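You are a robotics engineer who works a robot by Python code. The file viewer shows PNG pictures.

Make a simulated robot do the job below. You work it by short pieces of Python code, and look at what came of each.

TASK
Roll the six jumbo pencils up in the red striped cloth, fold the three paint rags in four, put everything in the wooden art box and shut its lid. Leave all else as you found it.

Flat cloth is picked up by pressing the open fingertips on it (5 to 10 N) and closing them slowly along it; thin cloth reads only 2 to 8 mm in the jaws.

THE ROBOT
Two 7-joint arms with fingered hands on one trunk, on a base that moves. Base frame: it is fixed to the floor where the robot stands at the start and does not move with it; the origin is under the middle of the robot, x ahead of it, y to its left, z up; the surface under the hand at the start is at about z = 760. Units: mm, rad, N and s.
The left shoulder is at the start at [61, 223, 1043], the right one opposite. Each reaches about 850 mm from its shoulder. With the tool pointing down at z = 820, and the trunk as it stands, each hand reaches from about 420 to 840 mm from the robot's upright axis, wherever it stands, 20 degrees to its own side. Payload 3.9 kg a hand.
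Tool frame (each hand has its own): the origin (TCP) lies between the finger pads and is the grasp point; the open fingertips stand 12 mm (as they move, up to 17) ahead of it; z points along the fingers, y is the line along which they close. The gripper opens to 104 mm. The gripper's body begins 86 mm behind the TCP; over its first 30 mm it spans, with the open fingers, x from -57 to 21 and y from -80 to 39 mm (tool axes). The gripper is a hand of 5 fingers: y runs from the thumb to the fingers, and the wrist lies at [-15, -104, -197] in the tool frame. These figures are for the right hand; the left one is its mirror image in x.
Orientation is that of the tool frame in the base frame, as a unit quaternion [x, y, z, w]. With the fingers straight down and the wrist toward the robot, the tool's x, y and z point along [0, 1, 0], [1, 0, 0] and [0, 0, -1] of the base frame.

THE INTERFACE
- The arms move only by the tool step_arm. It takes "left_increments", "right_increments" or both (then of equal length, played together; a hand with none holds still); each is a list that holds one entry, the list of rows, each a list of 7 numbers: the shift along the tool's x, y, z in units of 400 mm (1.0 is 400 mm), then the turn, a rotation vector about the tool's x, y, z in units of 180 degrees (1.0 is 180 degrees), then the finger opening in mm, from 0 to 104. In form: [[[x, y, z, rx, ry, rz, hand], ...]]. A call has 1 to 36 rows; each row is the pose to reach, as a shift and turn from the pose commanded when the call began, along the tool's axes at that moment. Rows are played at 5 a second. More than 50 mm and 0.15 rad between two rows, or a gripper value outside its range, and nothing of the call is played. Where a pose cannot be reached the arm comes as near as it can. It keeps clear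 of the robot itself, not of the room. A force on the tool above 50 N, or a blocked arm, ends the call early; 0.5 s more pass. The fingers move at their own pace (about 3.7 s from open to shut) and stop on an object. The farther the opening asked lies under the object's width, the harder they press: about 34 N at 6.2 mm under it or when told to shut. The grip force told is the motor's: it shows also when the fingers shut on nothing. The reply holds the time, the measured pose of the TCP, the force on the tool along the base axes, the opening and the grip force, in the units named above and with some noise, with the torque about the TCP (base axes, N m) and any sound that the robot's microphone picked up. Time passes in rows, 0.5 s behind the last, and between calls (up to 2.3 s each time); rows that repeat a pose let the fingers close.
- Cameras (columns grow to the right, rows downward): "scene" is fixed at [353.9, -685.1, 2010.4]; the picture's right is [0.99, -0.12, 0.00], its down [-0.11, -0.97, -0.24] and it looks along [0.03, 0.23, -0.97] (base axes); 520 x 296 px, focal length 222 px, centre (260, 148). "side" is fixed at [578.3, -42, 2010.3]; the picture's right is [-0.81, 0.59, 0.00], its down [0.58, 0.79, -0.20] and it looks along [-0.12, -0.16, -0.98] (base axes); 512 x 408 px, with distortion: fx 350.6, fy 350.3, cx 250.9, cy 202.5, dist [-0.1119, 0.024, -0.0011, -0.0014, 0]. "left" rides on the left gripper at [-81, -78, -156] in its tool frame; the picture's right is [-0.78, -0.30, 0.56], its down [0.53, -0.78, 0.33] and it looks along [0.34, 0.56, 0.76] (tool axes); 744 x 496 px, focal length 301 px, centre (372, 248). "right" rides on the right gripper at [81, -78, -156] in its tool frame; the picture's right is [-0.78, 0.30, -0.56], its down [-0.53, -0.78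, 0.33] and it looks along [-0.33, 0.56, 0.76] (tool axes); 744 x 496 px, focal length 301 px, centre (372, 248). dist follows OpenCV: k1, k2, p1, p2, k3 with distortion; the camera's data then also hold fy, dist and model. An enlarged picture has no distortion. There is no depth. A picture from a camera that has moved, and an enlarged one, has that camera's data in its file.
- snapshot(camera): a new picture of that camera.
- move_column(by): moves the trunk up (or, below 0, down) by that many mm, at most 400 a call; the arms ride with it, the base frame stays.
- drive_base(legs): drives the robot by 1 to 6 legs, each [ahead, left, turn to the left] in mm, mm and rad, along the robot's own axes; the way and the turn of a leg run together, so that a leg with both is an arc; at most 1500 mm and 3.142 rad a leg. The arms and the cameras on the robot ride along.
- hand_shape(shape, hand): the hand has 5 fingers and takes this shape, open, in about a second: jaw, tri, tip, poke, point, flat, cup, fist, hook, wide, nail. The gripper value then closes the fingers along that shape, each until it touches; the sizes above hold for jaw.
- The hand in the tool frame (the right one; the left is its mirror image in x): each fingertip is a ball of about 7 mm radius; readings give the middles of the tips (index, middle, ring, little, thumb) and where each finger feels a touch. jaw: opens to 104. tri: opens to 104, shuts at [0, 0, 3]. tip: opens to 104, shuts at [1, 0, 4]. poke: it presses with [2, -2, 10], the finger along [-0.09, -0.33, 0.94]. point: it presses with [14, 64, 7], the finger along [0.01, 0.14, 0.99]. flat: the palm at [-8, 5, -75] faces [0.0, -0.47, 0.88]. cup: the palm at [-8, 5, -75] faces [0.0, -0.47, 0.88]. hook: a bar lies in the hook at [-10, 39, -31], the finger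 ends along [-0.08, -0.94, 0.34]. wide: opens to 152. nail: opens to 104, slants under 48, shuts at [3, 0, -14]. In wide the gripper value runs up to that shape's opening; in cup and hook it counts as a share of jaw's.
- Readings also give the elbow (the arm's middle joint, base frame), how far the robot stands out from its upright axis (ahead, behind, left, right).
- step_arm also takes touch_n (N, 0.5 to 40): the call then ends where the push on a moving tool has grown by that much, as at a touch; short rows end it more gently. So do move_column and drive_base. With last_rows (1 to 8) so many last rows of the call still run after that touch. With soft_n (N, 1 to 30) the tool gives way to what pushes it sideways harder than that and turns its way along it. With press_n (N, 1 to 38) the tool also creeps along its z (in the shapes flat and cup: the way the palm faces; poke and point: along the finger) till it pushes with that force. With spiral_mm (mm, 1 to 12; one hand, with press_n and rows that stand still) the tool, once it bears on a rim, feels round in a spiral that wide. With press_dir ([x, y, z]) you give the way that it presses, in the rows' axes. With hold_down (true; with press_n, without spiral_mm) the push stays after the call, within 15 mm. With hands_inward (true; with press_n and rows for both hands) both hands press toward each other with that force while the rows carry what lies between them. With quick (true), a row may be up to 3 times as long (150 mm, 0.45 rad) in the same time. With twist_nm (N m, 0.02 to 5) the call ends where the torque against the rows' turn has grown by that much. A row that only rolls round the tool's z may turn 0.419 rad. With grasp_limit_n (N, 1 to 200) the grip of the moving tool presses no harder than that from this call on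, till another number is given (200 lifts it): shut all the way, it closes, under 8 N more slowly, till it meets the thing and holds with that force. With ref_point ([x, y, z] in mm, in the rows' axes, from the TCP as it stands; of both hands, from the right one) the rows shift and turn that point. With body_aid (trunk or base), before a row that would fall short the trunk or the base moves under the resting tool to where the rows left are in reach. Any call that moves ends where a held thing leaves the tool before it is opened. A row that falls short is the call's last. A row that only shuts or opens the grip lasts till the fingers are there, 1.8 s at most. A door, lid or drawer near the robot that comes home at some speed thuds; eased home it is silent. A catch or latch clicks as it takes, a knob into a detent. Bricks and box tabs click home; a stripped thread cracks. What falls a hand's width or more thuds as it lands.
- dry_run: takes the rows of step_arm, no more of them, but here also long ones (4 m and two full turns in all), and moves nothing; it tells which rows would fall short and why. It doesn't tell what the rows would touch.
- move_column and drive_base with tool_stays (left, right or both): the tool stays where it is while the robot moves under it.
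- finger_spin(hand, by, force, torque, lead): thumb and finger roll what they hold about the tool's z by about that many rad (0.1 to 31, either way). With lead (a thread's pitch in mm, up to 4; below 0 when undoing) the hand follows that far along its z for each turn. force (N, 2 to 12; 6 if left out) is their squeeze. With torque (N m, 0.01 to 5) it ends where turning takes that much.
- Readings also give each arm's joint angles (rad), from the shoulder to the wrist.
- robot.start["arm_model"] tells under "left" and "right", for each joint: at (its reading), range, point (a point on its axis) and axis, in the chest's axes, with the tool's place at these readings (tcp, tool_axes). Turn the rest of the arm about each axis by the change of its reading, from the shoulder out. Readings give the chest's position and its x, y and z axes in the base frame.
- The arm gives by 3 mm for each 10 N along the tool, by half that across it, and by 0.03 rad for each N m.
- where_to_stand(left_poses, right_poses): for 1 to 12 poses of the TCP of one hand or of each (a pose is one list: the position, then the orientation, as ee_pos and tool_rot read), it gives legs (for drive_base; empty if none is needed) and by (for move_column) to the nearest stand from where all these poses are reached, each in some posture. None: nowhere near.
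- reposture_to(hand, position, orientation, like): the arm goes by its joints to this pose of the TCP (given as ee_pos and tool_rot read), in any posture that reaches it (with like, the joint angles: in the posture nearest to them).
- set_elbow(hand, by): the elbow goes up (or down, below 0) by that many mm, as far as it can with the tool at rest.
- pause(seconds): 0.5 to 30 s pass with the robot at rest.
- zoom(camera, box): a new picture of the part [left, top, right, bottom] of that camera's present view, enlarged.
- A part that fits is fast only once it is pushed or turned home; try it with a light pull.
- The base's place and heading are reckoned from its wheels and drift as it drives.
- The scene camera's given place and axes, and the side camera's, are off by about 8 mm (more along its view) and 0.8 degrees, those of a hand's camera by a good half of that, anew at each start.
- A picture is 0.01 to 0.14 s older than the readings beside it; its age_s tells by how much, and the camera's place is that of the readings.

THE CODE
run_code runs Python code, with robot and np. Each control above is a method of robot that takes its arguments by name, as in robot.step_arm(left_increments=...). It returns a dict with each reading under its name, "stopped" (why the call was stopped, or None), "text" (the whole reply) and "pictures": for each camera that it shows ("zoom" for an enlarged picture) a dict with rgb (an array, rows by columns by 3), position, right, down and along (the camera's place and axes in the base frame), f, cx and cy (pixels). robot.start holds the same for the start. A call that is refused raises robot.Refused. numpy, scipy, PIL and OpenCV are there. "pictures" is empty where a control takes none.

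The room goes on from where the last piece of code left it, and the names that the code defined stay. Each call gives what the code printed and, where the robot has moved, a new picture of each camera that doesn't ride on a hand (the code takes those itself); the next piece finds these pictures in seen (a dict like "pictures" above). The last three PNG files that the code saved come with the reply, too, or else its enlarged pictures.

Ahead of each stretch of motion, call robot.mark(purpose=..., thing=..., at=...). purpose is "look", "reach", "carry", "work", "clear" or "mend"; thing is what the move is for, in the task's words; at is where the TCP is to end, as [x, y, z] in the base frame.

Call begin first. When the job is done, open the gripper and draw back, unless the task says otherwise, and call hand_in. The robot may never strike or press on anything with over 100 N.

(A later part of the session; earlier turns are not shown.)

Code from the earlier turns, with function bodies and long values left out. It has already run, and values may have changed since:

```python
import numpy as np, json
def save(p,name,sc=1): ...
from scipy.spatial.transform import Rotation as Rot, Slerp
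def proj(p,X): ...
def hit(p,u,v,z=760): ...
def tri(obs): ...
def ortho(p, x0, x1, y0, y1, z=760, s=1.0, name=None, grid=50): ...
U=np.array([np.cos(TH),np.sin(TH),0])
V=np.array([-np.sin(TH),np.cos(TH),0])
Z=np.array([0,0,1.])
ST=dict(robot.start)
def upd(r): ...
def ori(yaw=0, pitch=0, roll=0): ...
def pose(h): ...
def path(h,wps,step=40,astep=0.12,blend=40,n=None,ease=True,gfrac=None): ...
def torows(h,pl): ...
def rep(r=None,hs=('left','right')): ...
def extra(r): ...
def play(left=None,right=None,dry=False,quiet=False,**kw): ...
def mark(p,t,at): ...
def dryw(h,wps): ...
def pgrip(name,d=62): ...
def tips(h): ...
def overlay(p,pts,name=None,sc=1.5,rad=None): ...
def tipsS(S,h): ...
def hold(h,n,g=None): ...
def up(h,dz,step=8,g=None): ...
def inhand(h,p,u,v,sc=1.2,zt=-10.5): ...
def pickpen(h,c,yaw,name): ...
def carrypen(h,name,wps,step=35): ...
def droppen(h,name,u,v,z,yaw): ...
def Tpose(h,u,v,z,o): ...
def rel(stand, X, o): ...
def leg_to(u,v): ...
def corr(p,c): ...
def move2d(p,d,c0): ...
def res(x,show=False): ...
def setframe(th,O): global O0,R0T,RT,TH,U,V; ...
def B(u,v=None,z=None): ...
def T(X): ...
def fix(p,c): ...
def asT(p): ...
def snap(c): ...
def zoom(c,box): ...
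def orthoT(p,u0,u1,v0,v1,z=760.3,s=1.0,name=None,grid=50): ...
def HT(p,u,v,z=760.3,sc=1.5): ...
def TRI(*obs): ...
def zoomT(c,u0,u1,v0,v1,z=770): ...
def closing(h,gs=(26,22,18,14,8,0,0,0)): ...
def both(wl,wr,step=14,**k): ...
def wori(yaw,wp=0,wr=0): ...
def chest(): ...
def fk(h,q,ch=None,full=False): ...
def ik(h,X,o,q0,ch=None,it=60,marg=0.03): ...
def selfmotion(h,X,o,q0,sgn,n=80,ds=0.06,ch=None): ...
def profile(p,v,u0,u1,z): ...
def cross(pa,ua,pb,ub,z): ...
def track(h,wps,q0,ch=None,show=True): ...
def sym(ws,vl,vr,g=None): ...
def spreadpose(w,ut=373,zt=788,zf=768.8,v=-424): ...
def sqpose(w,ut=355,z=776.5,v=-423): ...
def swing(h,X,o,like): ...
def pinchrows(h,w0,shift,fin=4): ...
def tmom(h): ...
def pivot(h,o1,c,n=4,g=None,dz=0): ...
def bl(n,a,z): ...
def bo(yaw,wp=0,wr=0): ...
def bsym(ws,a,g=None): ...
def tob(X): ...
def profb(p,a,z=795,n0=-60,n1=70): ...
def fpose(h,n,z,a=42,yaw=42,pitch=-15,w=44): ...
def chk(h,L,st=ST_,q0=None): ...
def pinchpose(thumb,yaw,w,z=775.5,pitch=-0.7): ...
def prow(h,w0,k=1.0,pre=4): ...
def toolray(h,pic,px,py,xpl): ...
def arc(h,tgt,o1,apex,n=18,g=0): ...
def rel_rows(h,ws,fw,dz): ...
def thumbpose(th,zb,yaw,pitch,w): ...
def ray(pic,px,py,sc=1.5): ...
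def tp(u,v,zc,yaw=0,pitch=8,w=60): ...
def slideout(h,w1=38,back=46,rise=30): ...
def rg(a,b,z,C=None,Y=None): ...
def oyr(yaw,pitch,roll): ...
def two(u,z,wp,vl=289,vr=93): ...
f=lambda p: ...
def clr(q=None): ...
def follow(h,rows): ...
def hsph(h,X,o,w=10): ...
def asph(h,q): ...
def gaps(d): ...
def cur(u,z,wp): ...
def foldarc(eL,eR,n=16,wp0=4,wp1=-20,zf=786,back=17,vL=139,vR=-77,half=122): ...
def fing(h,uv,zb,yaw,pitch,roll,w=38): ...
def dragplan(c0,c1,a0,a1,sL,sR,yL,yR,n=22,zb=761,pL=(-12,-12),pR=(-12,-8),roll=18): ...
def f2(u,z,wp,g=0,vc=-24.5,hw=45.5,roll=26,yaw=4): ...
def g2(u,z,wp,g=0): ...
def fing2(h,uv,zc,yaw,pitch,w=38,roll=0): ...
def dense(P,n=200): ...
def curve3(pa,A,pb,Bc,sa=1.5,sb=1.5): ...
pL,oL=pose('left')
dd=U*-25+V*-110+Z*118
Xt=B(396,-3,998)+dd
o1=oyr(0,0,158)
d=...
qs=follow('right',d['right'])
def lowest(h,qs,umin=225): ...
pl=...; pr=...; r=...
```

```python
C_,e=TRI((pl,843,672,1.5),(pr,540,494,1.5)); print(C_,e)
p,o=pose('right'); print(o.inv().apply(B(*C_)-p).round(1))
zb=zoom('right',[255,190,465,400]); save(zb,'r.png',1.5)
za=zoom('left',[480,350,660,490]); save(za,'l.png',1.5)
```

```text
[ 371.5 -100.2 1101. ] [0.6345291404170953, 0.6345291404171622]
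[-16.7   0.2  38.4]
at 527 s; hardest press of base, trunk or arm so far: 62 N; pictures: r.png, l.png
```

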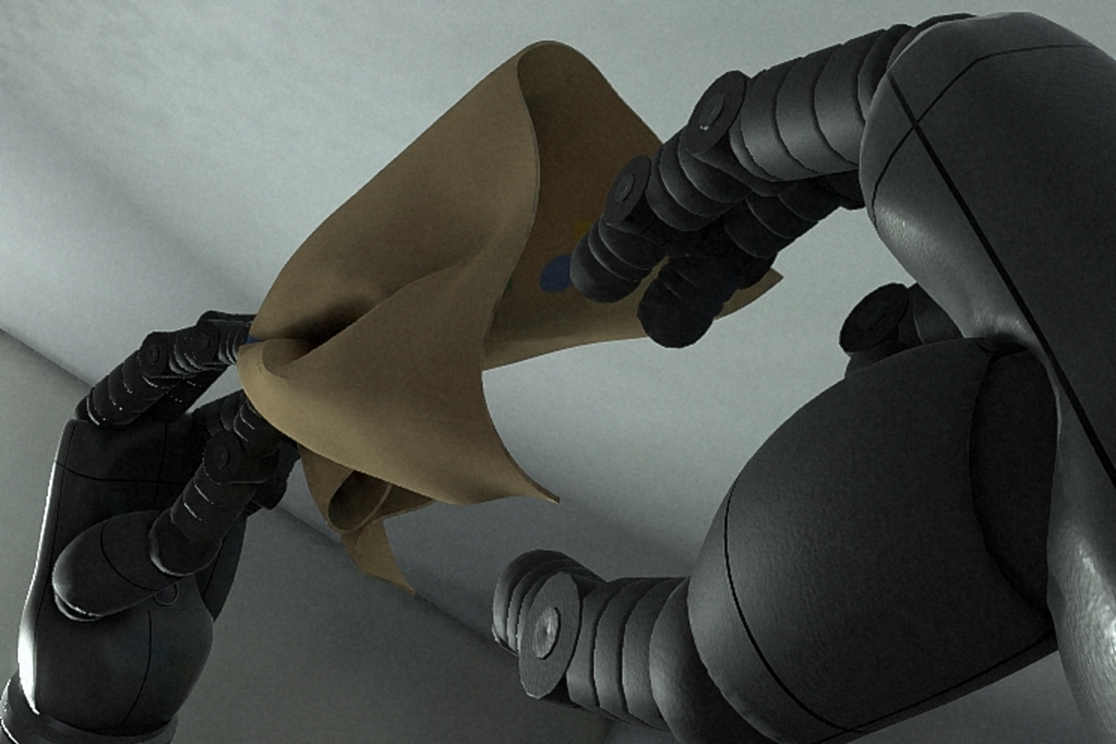

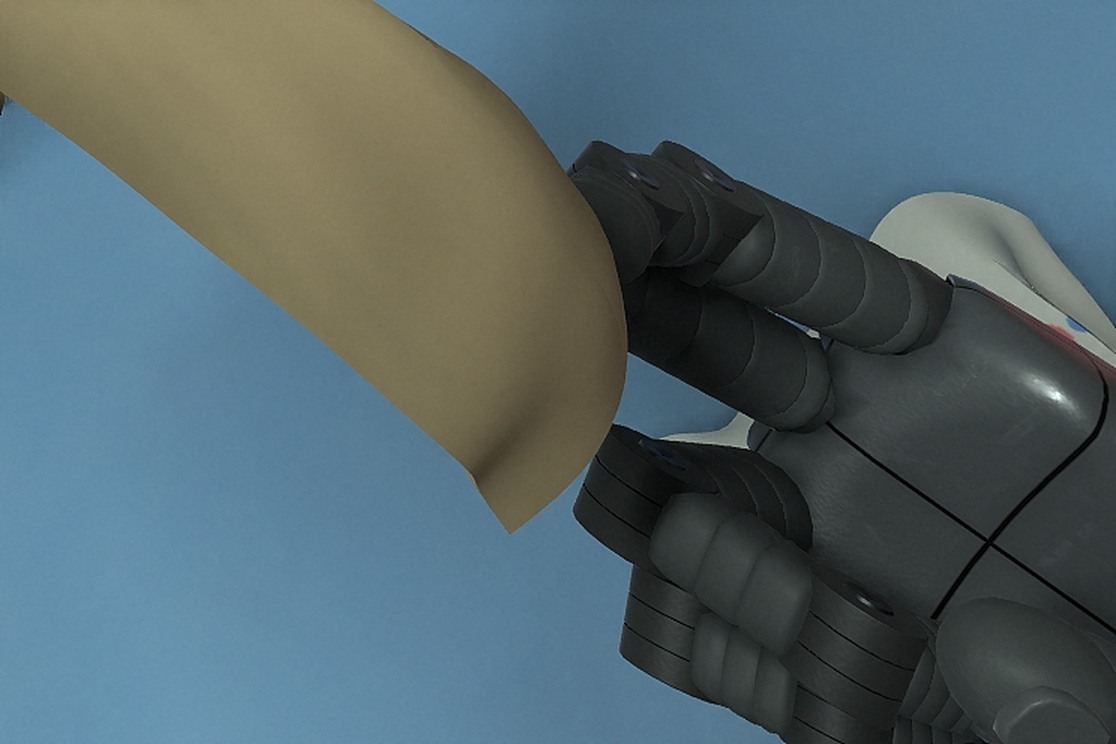

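```python
p,o=pose('right'); Xt=B(373,-112.5,1113)
rows=path('right',[(Xt,o,28)],step=12)+[(Xt,o,w) for w in(22,16.5,11,5.5,0,0,0)]
mark('reach','beige paint rag',Xt)
r=play(right=rows,grasp_limit_n=15)
pl=snap('left'); pr=snap('right'); save(pl,'l.png',1.5); save(pr,'r.png',1.5)
```

```text
| right joints allow a turn about the tool's z of: [2.967, -0.175] / hardest press of base, trunk or arm so far: 62 N / stops so far: 1
right T [ 372.7 -112.6 1113.3] F [ 1.2 -5.1  0.1] w 6.3 gf 15.6 q [0.61, -0.01, -0.19, 1.82, 2.48, -0.23, 0.32]
at 532 s; hardest press of base, trunk or arm so far: 62 N; pictures: scene, side, l.png, r.png
```

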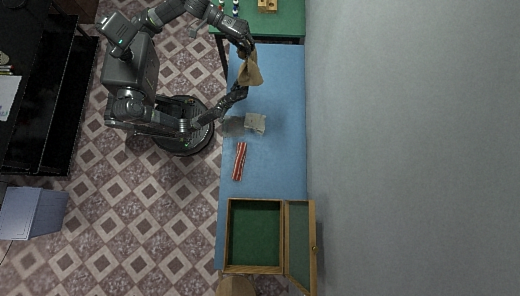

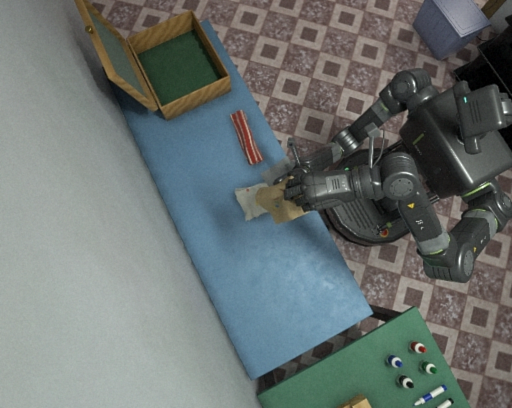

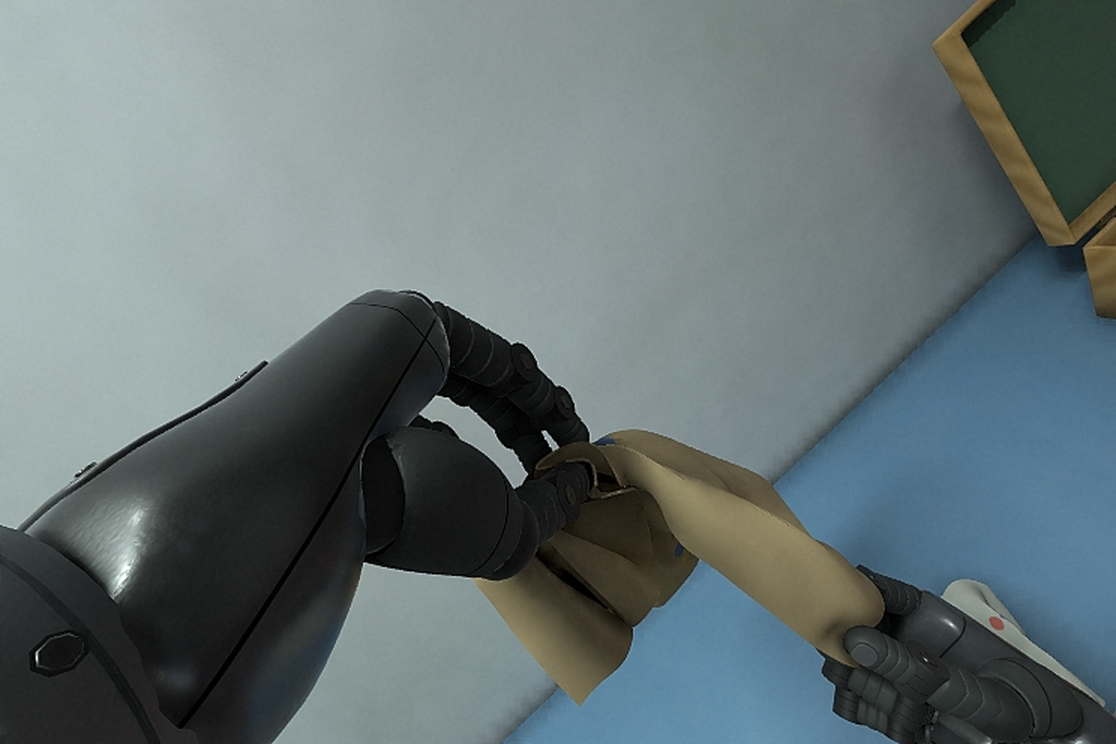

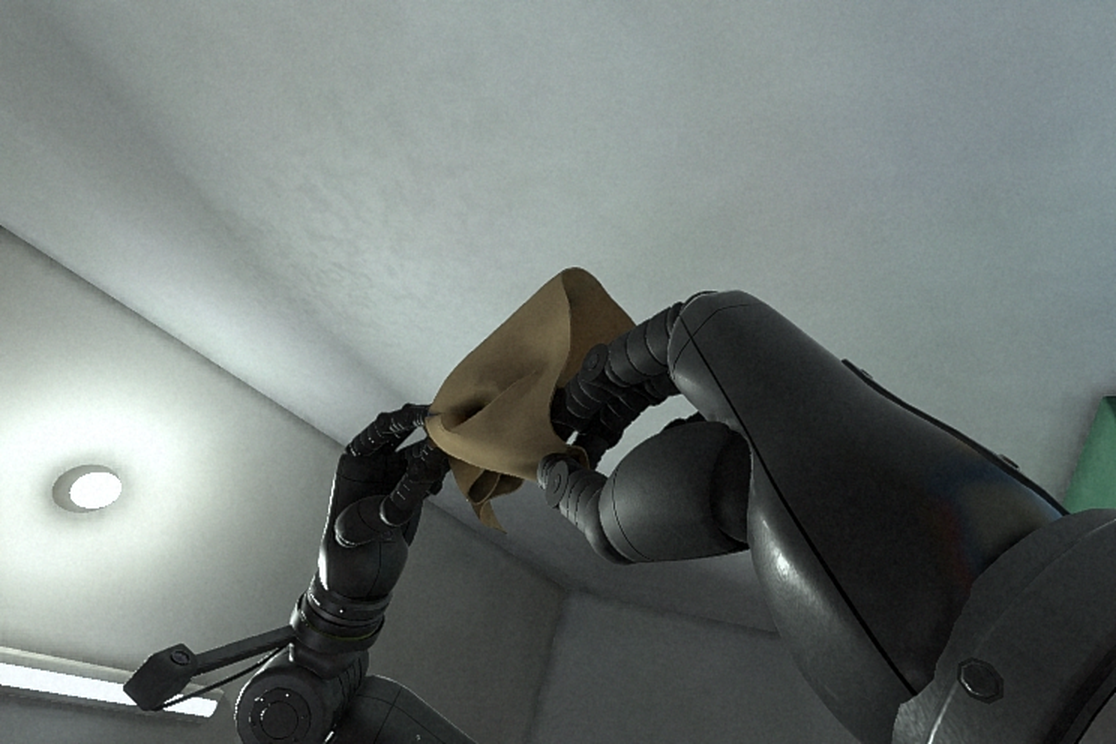

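```python
pL,oL=pose('left'); pR,oR=pose('right')
wl=[(B(412,-5,1240),oyr(-20,25,-8),0),(B(412,45,1165),oyr(-18,20,-18),0)]
wr=[(B(380,-108,1135),oyr(0,0,122),0),(B(390,-90,1160),oyr(0,0,85),0)]
d=both(wl,wr,step=18,astep=0.11,blend=30)
print([round(np.linalg.norm(a[0]-b[0])) for a,b in zip(d['left'],d['right'])],np.linalg.norm(pL-pR))
XL,oL1,_=d['left'][-1]; XR,oR1,_=d['right'][-1]
for k,w in enumerate([10,16,22,28,34,40,45]):
    d['left'].append((XL+V*[0,0,2,8,20,36,52][k]+Z*[0,0,1,3,6,8,8][k],oL1,w)); d['right'].append((XR+Z*k*1.5,oyr(0,0,85-[3,8,14,20,26,32,37][k]),0))
print(gaps(d),min(clr(q) for q in follow('left',d['left'])))
r=play(**d,dry=True)
if 'every row' in r['text'] and min(gaps(d))>20:
    mark('work','beige paint rag',d['right'][-1][0])
    r=play(**d)
    pl=snap('left'); pr=snap('right'); save(pl,'l.png',1.5); save(pr,'r.png',1.5)
    z3=zoomT('scene',280,560,-220,140,1000); save(z3,'z.png',1.5)
```

```text
[154, 151, 150, 149, 149, 147, 145, 141, 137, 134, 133, 134, 136, 137] 155.77897804261005
[120, 117, 115, 115, 114, 112, 109, 105, 100, 97, 96, 96, 98, 99, 98, 98, 99, 105, 117, 132, 147] 191
DRY every row is in reach
left fingertips at the last pose, as now bent (base frame): [[426.0, 31.0, 1175.0], [434.0, 47.0, 1170.0], [420.0, 94.0, 1221.0], [424.0, 107.0, 1222.0], [415.0, 45.0, 1170.0]]
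right fingertips at the last pose, as now bent (base frame): [[381.0, -131.0, 1173.0], [378.0, -143.0, 1160.0], [358.0, -201.0, 1194.0], [355.0, -212.0, 1188.0], [369.0, -136.0, 1170.0]]
  | left joints allow a turn about the tool's z of: [1.571, -2.094] / right joints allow a turn about the tool's z of: [1.745, -2.094] / hardest press of base, trunk or arm so far: 62 N / stops so far: 1
left T [ 412.6   96.7 1172.4] F [-1.4 -0.7  0.2] w 43.3 gf 0.0 q [1.93, 0.63, -0.96, 1.49, 1.39, -1.3, 0.61]
right T [ 390.   -90.5 1168.9] F [-1.2 -2.3  0.6] w 5.9 gf 15.3 q [2.49, 0.72, -1.89, 1.53, 2.1, -0.78, 1.08]
at 538 s; hardest press of base, trunk or arm so far: 62 N; pictures: scene, side, l.png, r.png, z.png
```

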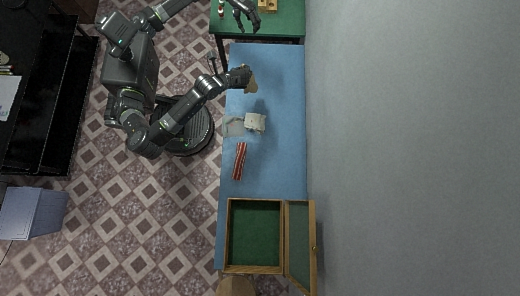

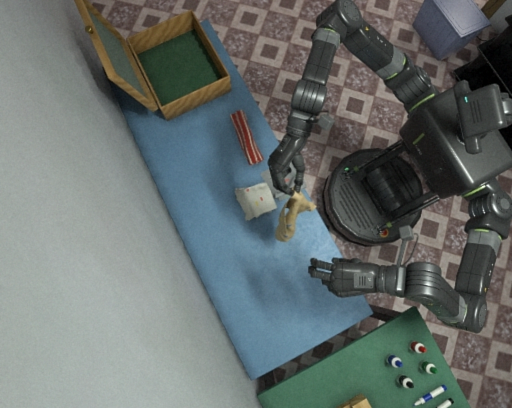

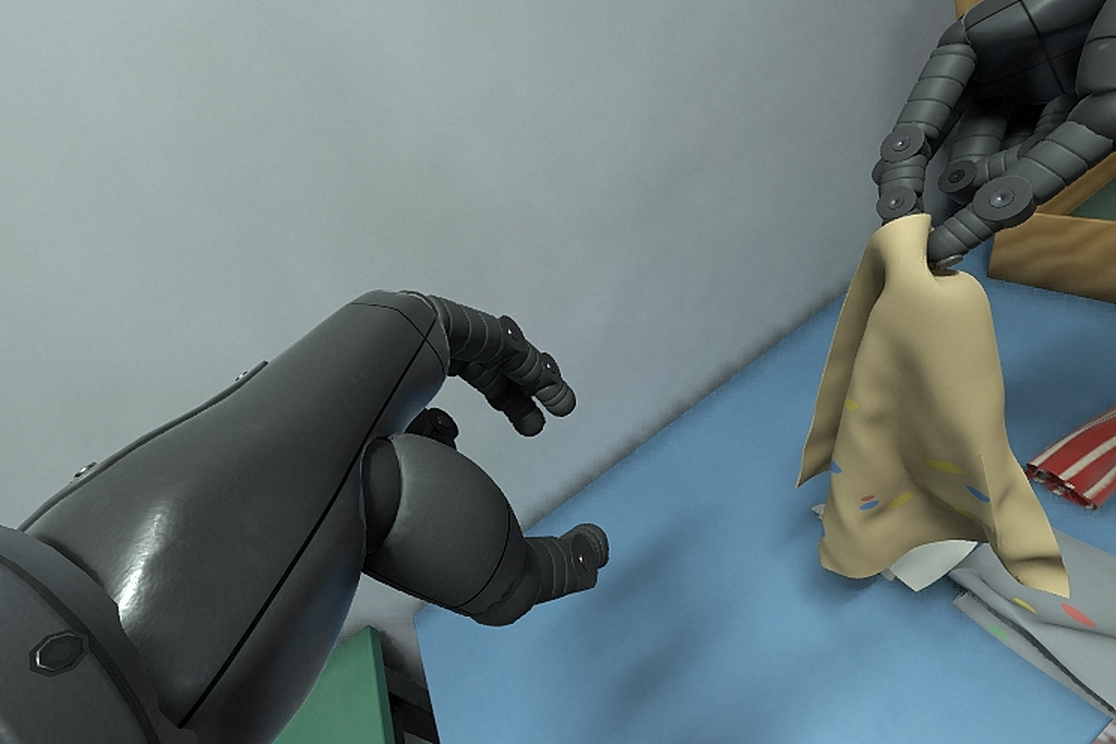

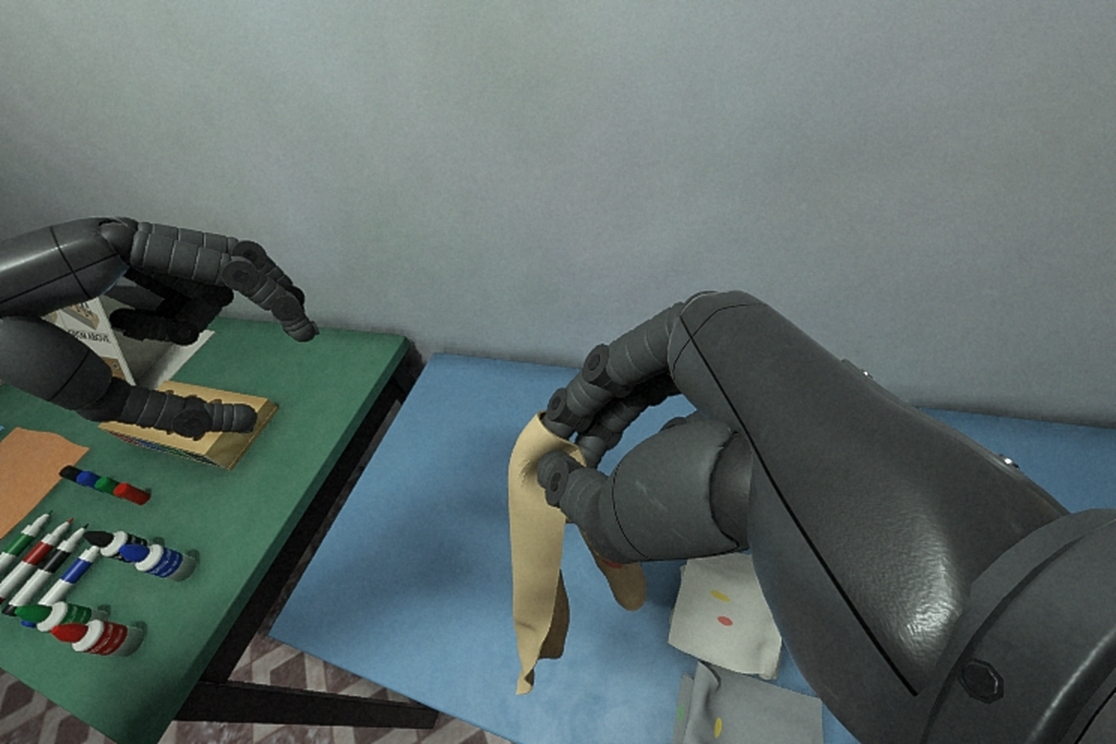

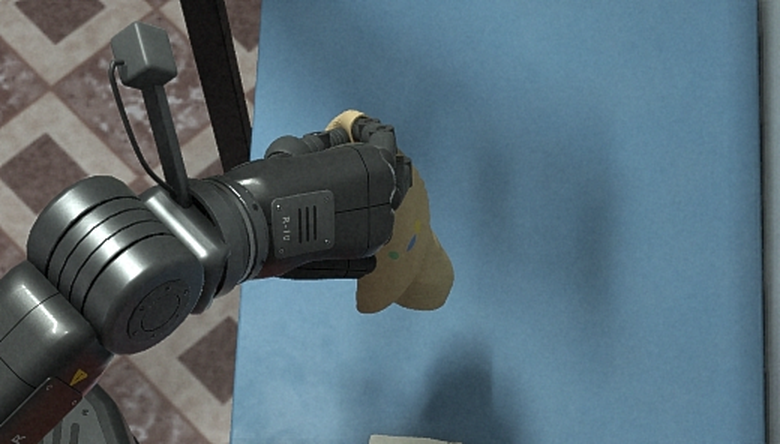

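```python
pl=snap('left'); pr=snap('right')
za=zoom('left',[440,120,744,420]); zb=zoom('right',[270,260,500,490]); save(za,'l.png',1.5); save(zb,'r.png',1.5)
z4=zoomT('side',310,530,-200,0,1020); save(z4,'z.png',1.5)
print(za['rgb'].shape,zb['rgb'].shape)
```

```text
(496, 744, 3) (496, 744, 3)
at 542 s; hardest press of base, trunk or arm so far: 62 N; pictures: l.png, r.png, z.png
```

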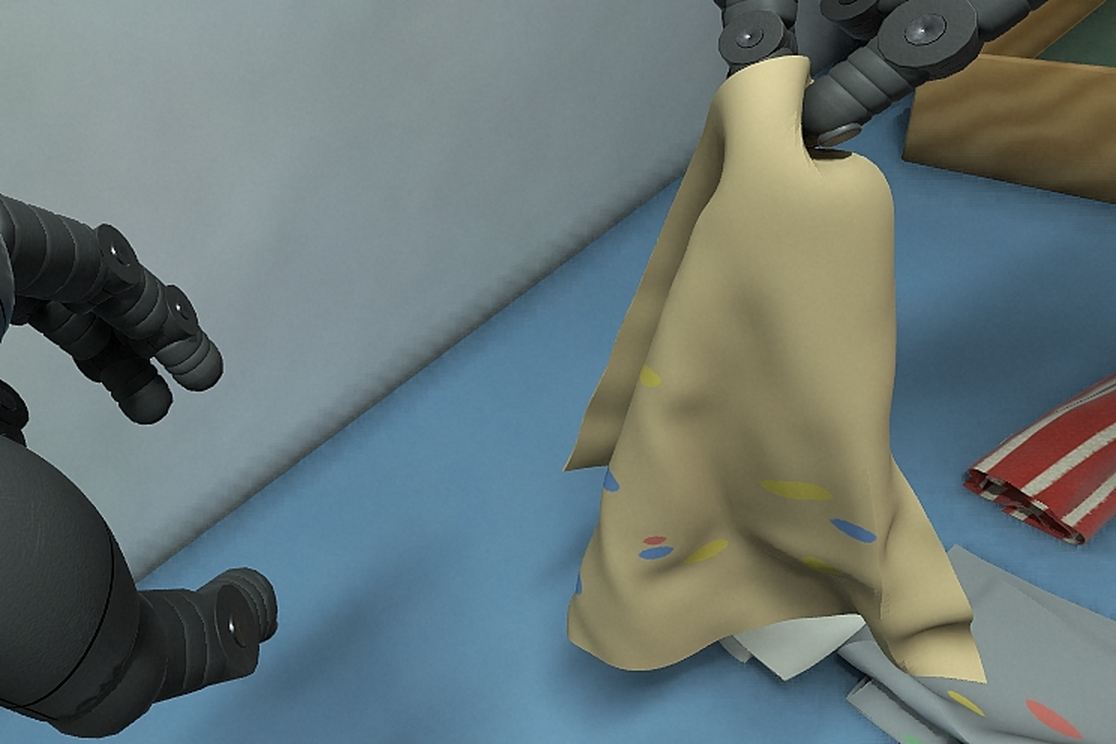

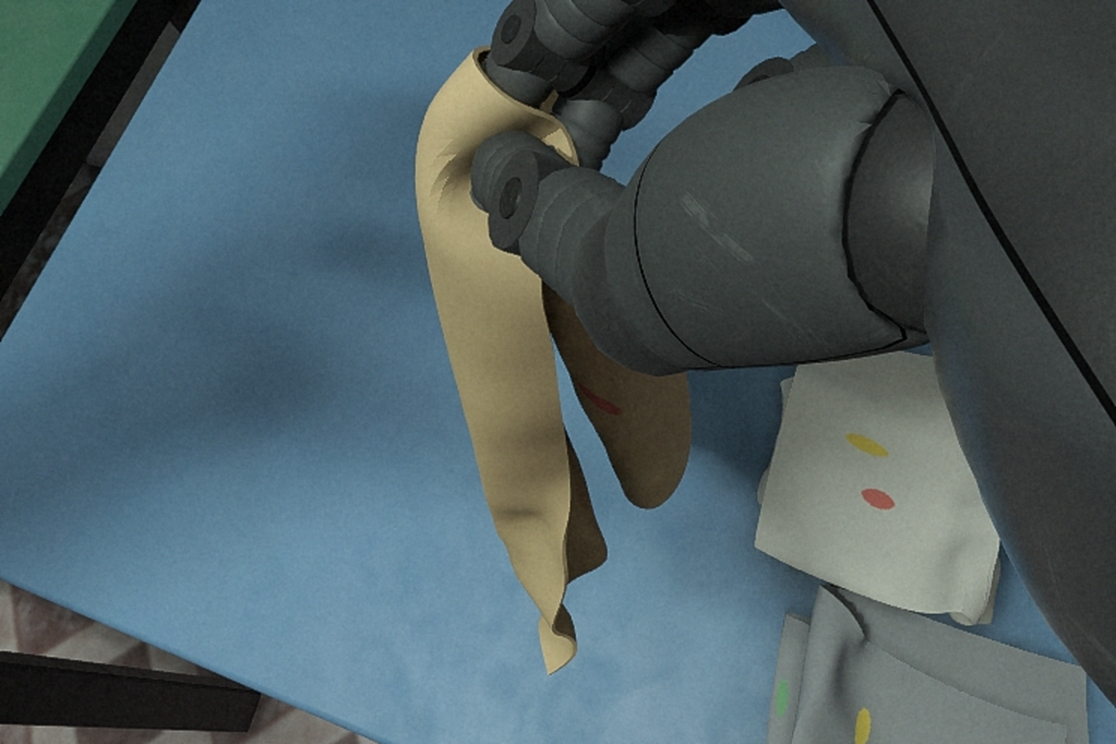

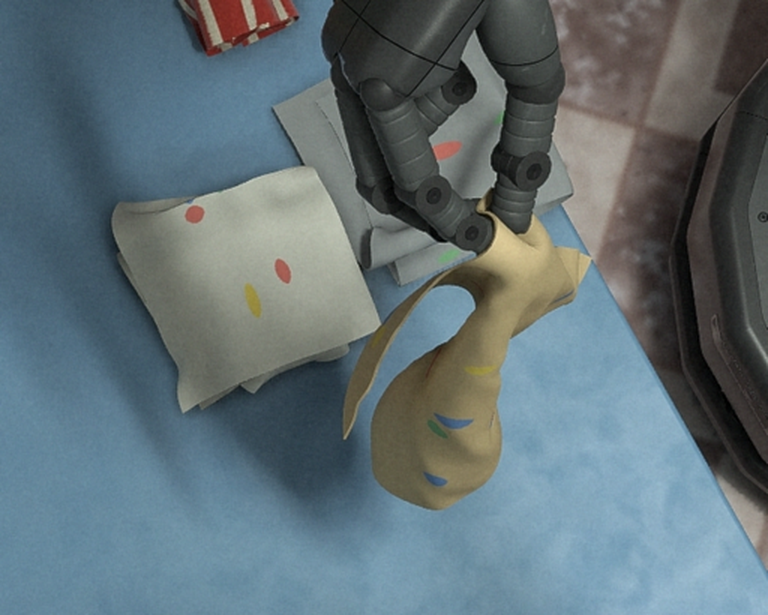

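```python
print('B',TRI((za,564,471,1.5),(z4,345,440,1.5)))
print('A',TRI((za,987,683,1.5),(zb,549,675,1.5),(z4,592,257,1.5)))
E1=curve3(za,[(575,440),(586,408),(610,358),(650,262),(690,170)],z4,[(345,440),(343,405),(350,380),(375,335),(410,298),(440,275),(475,258)])
E2=curve3(za,[(585,468),(606,466)],z4,[(345,440),(362,400),(380,358),(410,315),(440,285)])
z5=zoomT('scene',380,540,-170,0,980); save(z5,'z.png',1.5)
```

```text
B (array([460.2, -57.4, 977. ]), [1.0982846563595314, 1.0982846563595325])
A (array([314.6, -80.9, 973.7]), [1.5623685152418065, 1.218004929167673, 2.5494360308794057])
(575, 440) [343. 413.] [457.8 -65.5 995.7] 0.2
(586, 408) [346. 393.] [ 454.7  -70.8 1016.1] 0.0
(610, 358) [361. 359.] [ 445.9  -77.  1049. ] 0.0
(650, 262) [399. 310.] [ 430.2  -80.9 1105.2] 0.0
(690, 170) [442. 274.] [ 415.4  -79.4 1149.3] 0.1
(585, 468) [355. 416.] [451.9 -63.5 981.6] 0.1
(606, 466) [363. 398.] [445.1 -68.9 984.1] 0.0
at 544 s; hardest press of base, trunk or arm so far: 62 N; pictures: z.png
```

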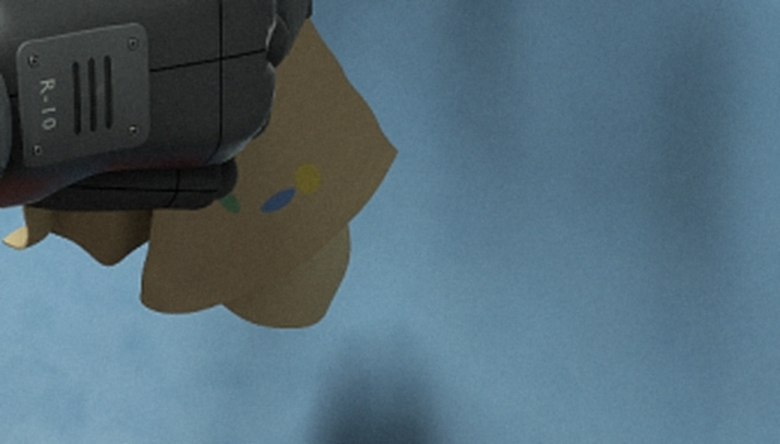

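```python
print(TRI((za,611,481,1.5),(z4,462,422,1.5)),TRI((za,578,585,1.5),(z4,435,480,1.5)),TRI((za,650,377,1.5),(z4,482,370,1.5)))
print(TRI((za,564,471,1.5),(z4,345,440,1.5),(z5,397,152,1.5)))
pR,oR=pose('right'); pL,oL=pose('left')
Bc=B(460,-57.5,977)-pR
for dy in (50,60):
    Rz=Rot.from_rotvec(Z*np.radians(dy)); XR=B(350,-110,1185); oR2=Rz*oR; Bn=XR+Rz.apply(Bc); print('B->',T(Bn).round())
    ol=oyr(dy-50,0,-80)
    d=both([(B(400,130,1090),oyr(-5,8,-50),45),(Bn-ol.apply([0,0,60])+Z*14,ol,45)],[(XR,oR2,0)],step=22,astep=0.1)
    print(len(d['left']),gaps(d),[clr(q) for q in follow('left',d['left'])]); 
    for h in d: print(follow(h,d[h])[-1].round(2))
    print(robot.dry_run(**{k+'_increments':[torows(k,v)] for k,v in d.items()})['text'].split('\n')[0])
```

```text
(array([ 416.6,  -36.1, 1032.6]), [2.3877469420204767, 2.3877469420203354]) (array([428.3, -24.4, 952.8]), [2.419518002775095, 2.4195180027752046]) (array([ 407.7,  -46.7, 1088.9]), [2.4790467452519374, 2.479046745251962])
(array([459.2, -56.4, 979.4]), [1.0797237674034705, 1.8393820509512748, 1.1687909772080558])
B-> [370. -35. 993.]
14 [151, 159, 168, 178, 188, 196, 199, 196, 190, 185, 181, 179, 179, 179] [184, 169, 155, 142, 132, 123, 116, 110, 105, 101, 98, 94, 82, 77]
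[ 1.2  0.8 -0.8  1.9  1.3 -0.5  1.5]
[ 2.2  0.5 -1.5  0.8  2.6 -1.6  0. ]
every row is in reach
B-> [356. -33. 993.]
14 [151, 159, 168, 178, 189, 196, 198, 195, 189, 184, 181, 179, 179, 179] [184, 168, 154, 141, 131, 122, 116, 113, 110, 108, 105, 95, 78, 69]
[ 1.1  0.8 -0.8  2.1  0.8 -0.7  2. ]
[ 2.2  0.3 -1.5  0.5  2.6 -1.9 -0.1]
every row is in reach
at 547 s; hardest press of base, trunk or arm so far: 62 N; pictures: scene, side
```

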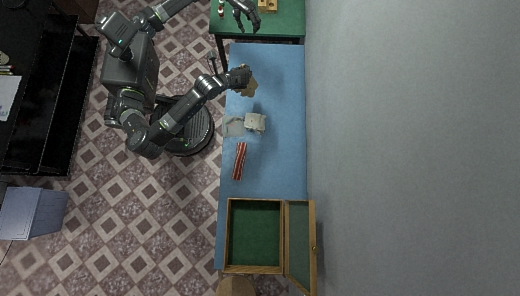

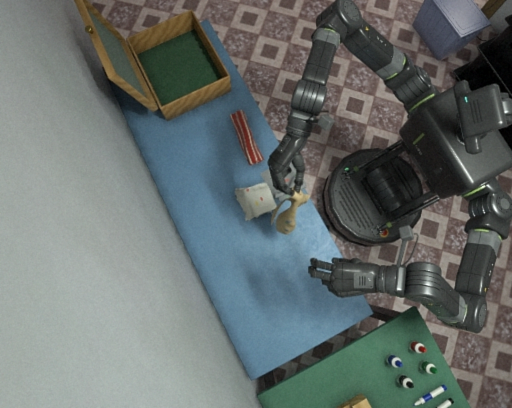

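```python
dy=52; Rz=Rot.from_rotvec(Z*np.radians(dy)); XR=B(355,-115,1185); oR2=Rz*oR; Bn=XR+Rz.apply(Bc)
ol=oyr(2,0,-82)
d=both([(B(400,125,1090),oyr(-5,8,-50),40),(Bn-ol.apply([0,0,52])+Z*14,ol,36)],[(XR,oR2,0)],step=20,astep=0.1)
print(T(Bn),min(gaps(d)),min(clr(q) for q in follow('left',d['left'])))
r=play(**d,dry=True)
if 'every row' in r['text']:
    mark('reach','beige paint rag',d['left'][-1][0])
    r=play(**d)
    pl=snap('left'); pr=snap('right'); save(pl,'l.png',1.5); save(pr,'r.png',1.5)
    z4=zoomT('side',280,480,-170,60,1020); save(z4,'z.png',1.5); print(clr())
```

```text
[372.1 -39.5 993.1] 151 64
DRY every row is in reach
left fingertips at the last pose, as now bent (base frame): [[395.0, -42.0, 1023.0], [395.0, -39.0, 1005.0], [366.0, 25.0, 997.0], [366.0, 34.0, 987.0], [337.0, -33.0, 1014.0]]
right fingertips at the last pose, as now bent (base frame): [[335.0, -145.0, 1189.0], [342.0, -156.0, 1178.0], [375.0, -206.0, 1210.0], [382.0, -216.0, 1205.0], [331.0, -158.0, 1186.0]]
  | left joints allow a turn about the tool's z of: [6.283, -2.793] / right joints allow a turn about the tool's z of: [1.222, -0.524] / hardest press of base, trunk or arm so far: 62 N / stops so far: 1
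left T [ 369.8   12.  1014.1] F [-2.  -0.9 -0.4] w 35.9 gf 0.0 q [1.13, 0.74, -0.81, 1.94, 1.11, -0.55, 1.61]
right T [ 355.5 -114.5 1185.7] F [-1.7 -1.5 -1. ] w 5.9 gf 15.0 q [2.14, 0.42, -1.37, 0.69, 2.52, -1.69, 0.02]
63
at 552 s; hardest press of base, trunk or arm so far: 62 N; pictures: scene, side, l.png, r.png, z.png
```

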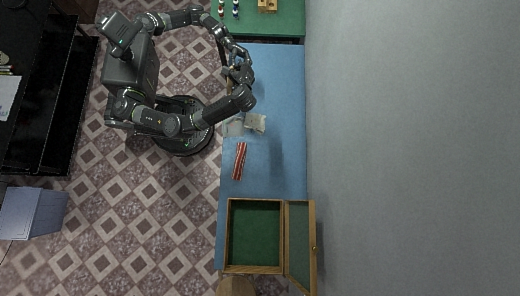

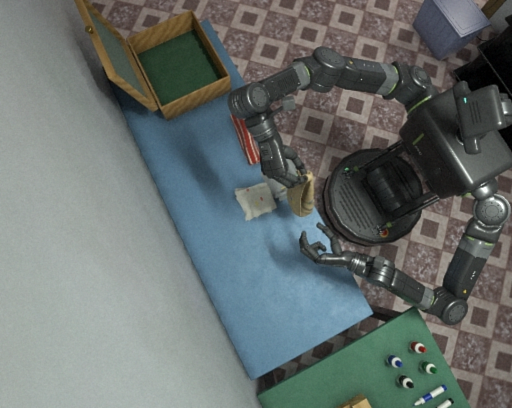

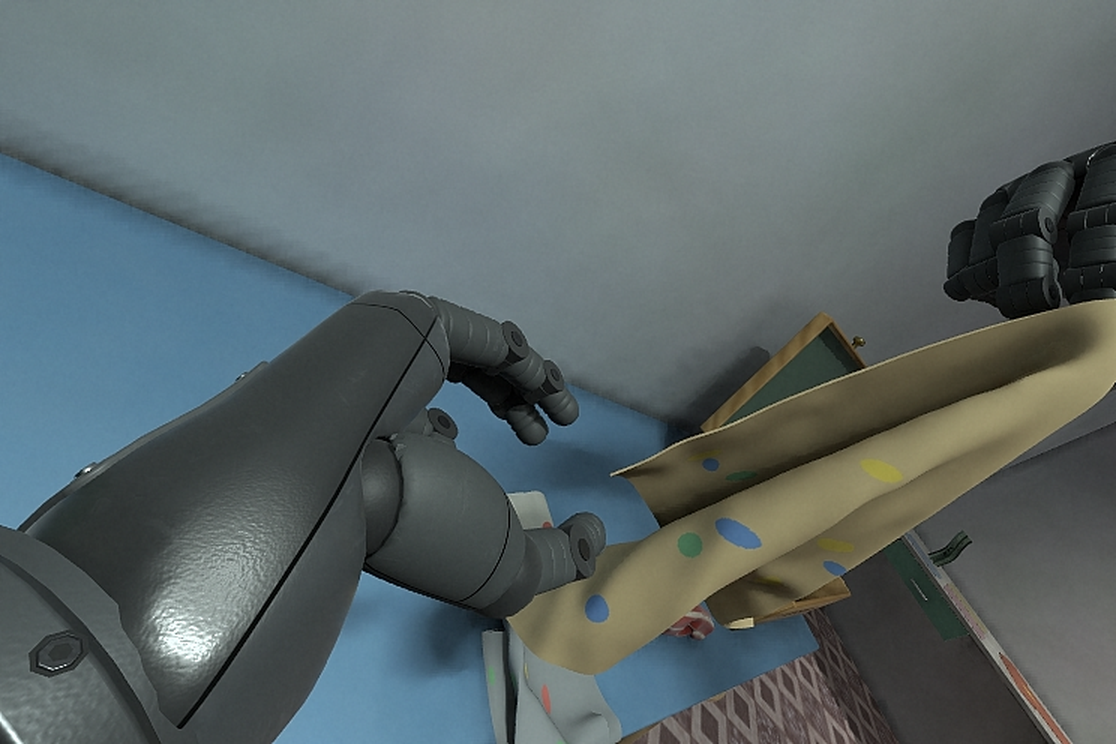

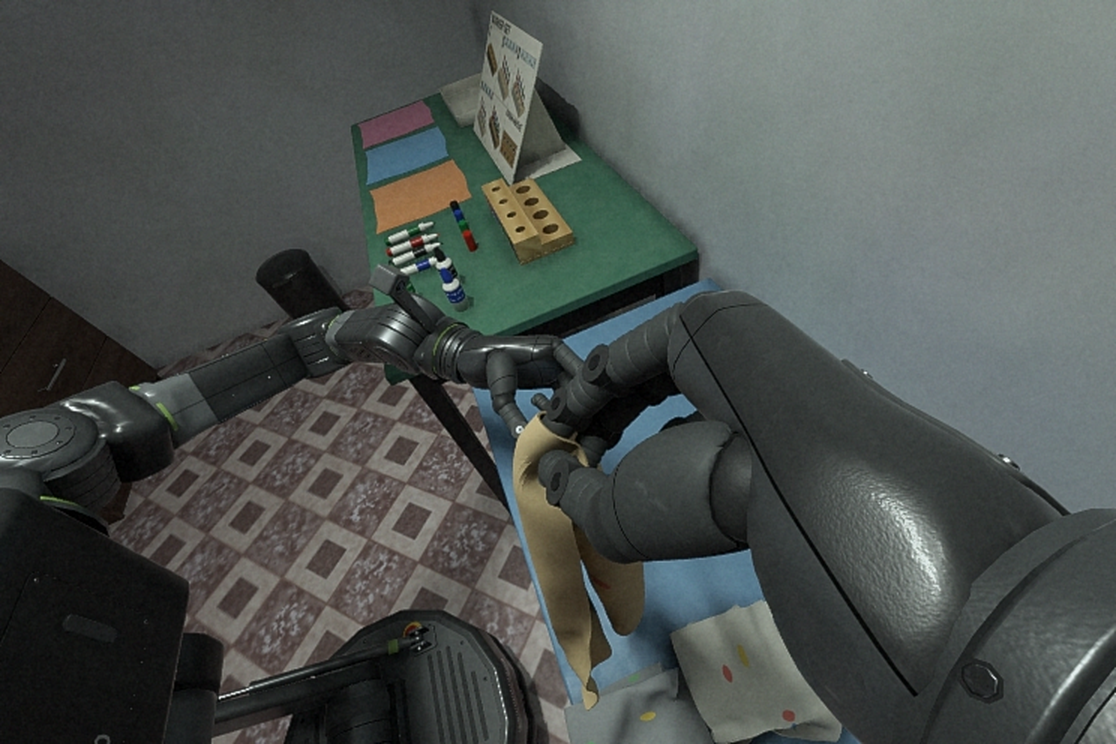

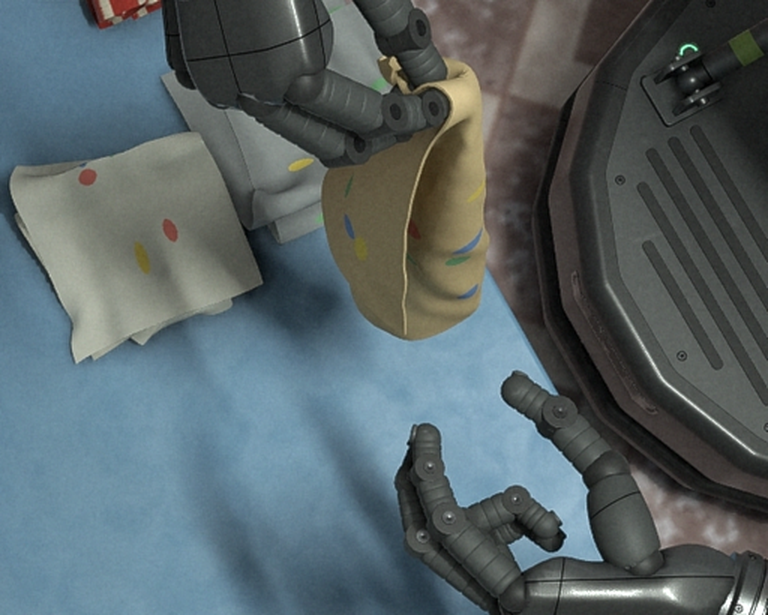

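```python
print(TRI((pl,611,475,1.5),(z4,405,337,1.5)))
# side camera offset from the left fingertips seen in it
tt=T(tips('left')); print(proj(asT(z4),tt[[0,4]])*1.5)
for a in [(635,467),(662,453),(700,435),(760,410)]:
    curve3(pl,[a],z4,[(405,337),(405,260),(408,210),(420,160),(448,110)])
print(T(pose('right')[0]+Rz.apply(Bc)))
```

```text
(array([ 376.8,  -36. , 1007. ]), [0.2878385430698147, 0.2878385430698548])
[[422.3 429.7]
 [511.8 382.9]]
(635, 467) [405. 322.] [ 375.7  -41.4 1018.2] 0.2
(662, 453) [405. 311.] [ 376.1  -44.6 1032.5] 0.1
(700, 435) [405. 293.] [ 375.9  -50.1 1051.2] 0.2
(760, 410) [405. 265.] [ 375.   -58.9 1078.1] 0.2
[372.6 -39.1 993.8]
at 552 s; hardest press of base, trunk or arm so far: 62 N; pictures: none, as the robot has not moved
```

```python
print(TRI((pl,611,475,1.5),(z4,401,332,1.5)))
p,o=pose('left'); Xt=B(376.5,-53,1019.5)
rows=path('left',[(B(377,-12,1022),o,32),(Xt,o,26)],step=14,blend=10)+[(Xt,o,w) for w in(20.5,15,9.5,4,0,0,0)]
mark('reach','beige paint rag',Xt)
r=play(left=rows,grasp_limit_n=15)
pl=snap('left'); save(pl,'l.png',1.5)
z4=zoomT('side',280,480,-170,60,1020); save(z4,'z.png',1.5)
```

```text
(array([ 377.5,  -38.8, 1005.6]), [0.2596560049519545, 0.25965600495188684])
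  | left joints allow a turn about the tool's z of: [6.283, -2.443] / hardest press of base, trunk or arm so far: 62 N / stops so far: 1
left T [ 377.3  -53.7 1019.7] F [-2.1 -1.1  0.1] w 5.7 gf 14.8 q [1.16, 0.54, -0.83, 1.89, 0.88, -0.64, 1.74]
at 557 s; hardest press of base, trunk or arm so far: 62 N; pictures: scene, side, l.png, z.png
```

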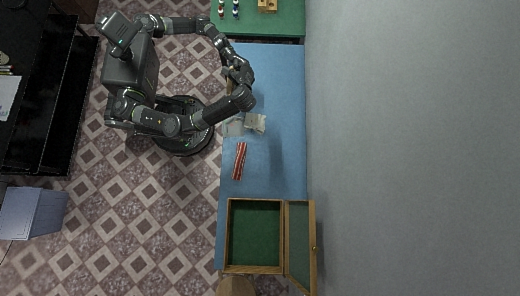

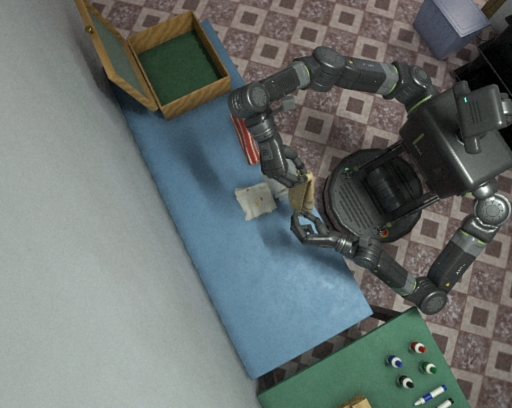

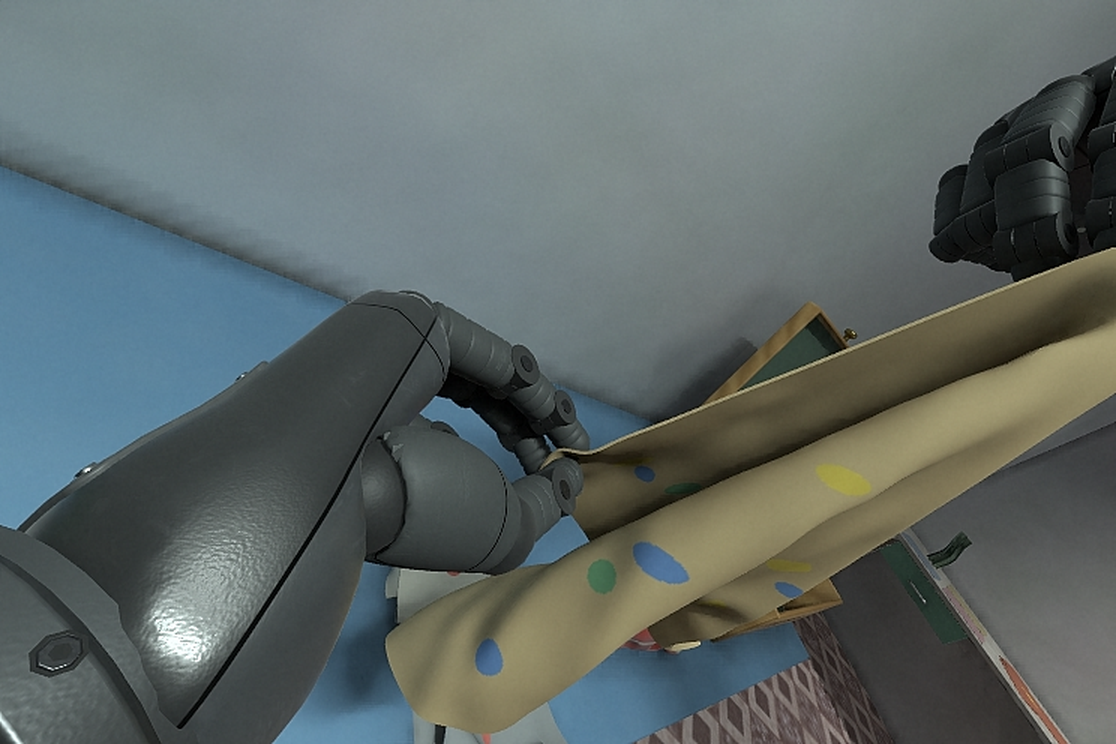

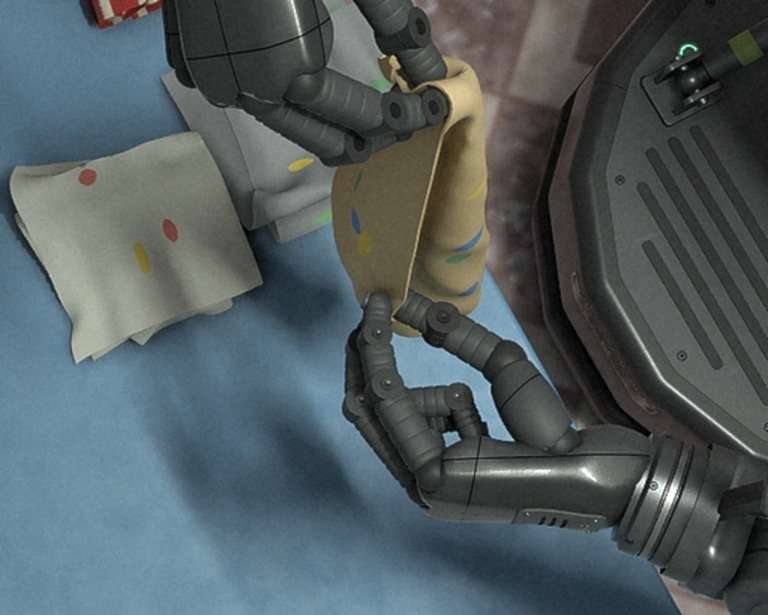

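```python
VL,VR=128,-62
def sb(u,z,wp,vl=None,vr=None,roll=14):
    Rw=Rot.from_rotvec(-V*np.radians(wp))
    return (B(u,VL if vl is None else vl,z),Rw*oyr(-4,0,-roll),0),(B(u,VR if vr is None else vr,z),Rw*oyr(4,0,roll),0)
E=sb(470,1045,12,roll=16)
wl=[(B(420,50,1020),oyr(-2,4,-50),0),E[0]]
wr=[(B(408,-92,1125),oyr(25,4,34),0),E[1]]
d=both(wl,wr,step=16,astep=0.09,blend=40)
print(len(d['left']),[round(np.linalg.norm(a[0]-b[0])) for a,b in zip(d['left'],d['right'])])
print(gaps(d),[clr(q) for q in follow('left',d['left'])])
r=play(**d,dry=True)
if 'every row' in r['text'] and min(gaps(d))>20:
    mark('work','beige paint rag',d['right'][-1][0])
    r=play(**d)
    pl=snap('left'); pr=snap('right'); save(pl,'l.png',1.5); save(pr,'r.png',1.5)
    z4=zoomT('side',380,580,-110,180,980); save(z4,'z.png',1.5); print(clr())
```

```text
16 [176, 172, 170, 168, 168, 168, 169, 169, 170, 170, 172, 174, 178, 183, 188, 190]
[138, 134, 131, 130, 129, 129, 130, 130, 131, 132, 133, 136, 118, 98, 84, 77] [52, 66, 81, 93, 95, 97, 102, 107, 113, 119, 127, 135, 143, 150, 156, 159]
DRY every row is in reach
left fingertips at the last pose, as now bent (base frame): [[488.0, 57.0, 1046.0], [491.0, 74.0, 1042.0], [474.0, 112.0, 1100.0], [477.0, 125.0, 1101.0], [478.0, 69.0, 1043.0]]
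right fingertips at the last pose, as now bent (base frame): [[465.0, -113.0, 1046.0], [461.0, -129.0, 1042.0], [437.0, -160.0, 1099.0], [433.0, -173.0, 1100.0], [453.0, -119.0, 1045.0]]
  | left joints allow a turn about the tool's z of: [1.571, -1.92] / right joints allow a turn about the tool's z of: [1.571, -1.571] / hardest press of base, trunk or arm so far: 62 N / stops so far: 1
left T [ 469.7  128.5 1044.6] F [-1.  -0.6  0.1] w 5.2 gf 14.9 q [1.79, 0.65, -1.11, 1.49, 1.16, -1.25, 0.8]
right T [ 470.5  -62.  1044.9] F [ 0.1 -1.   0.6] w 5.5 gf 15.1 q [2.31, 0.45, -1.92, 1.44, 1.5, -0.84, 1.11]
154
at 563 s; hardest press of base, trunk or arm so far: 62 N; pictures: scene, side, l.png, r.png, z.png
```

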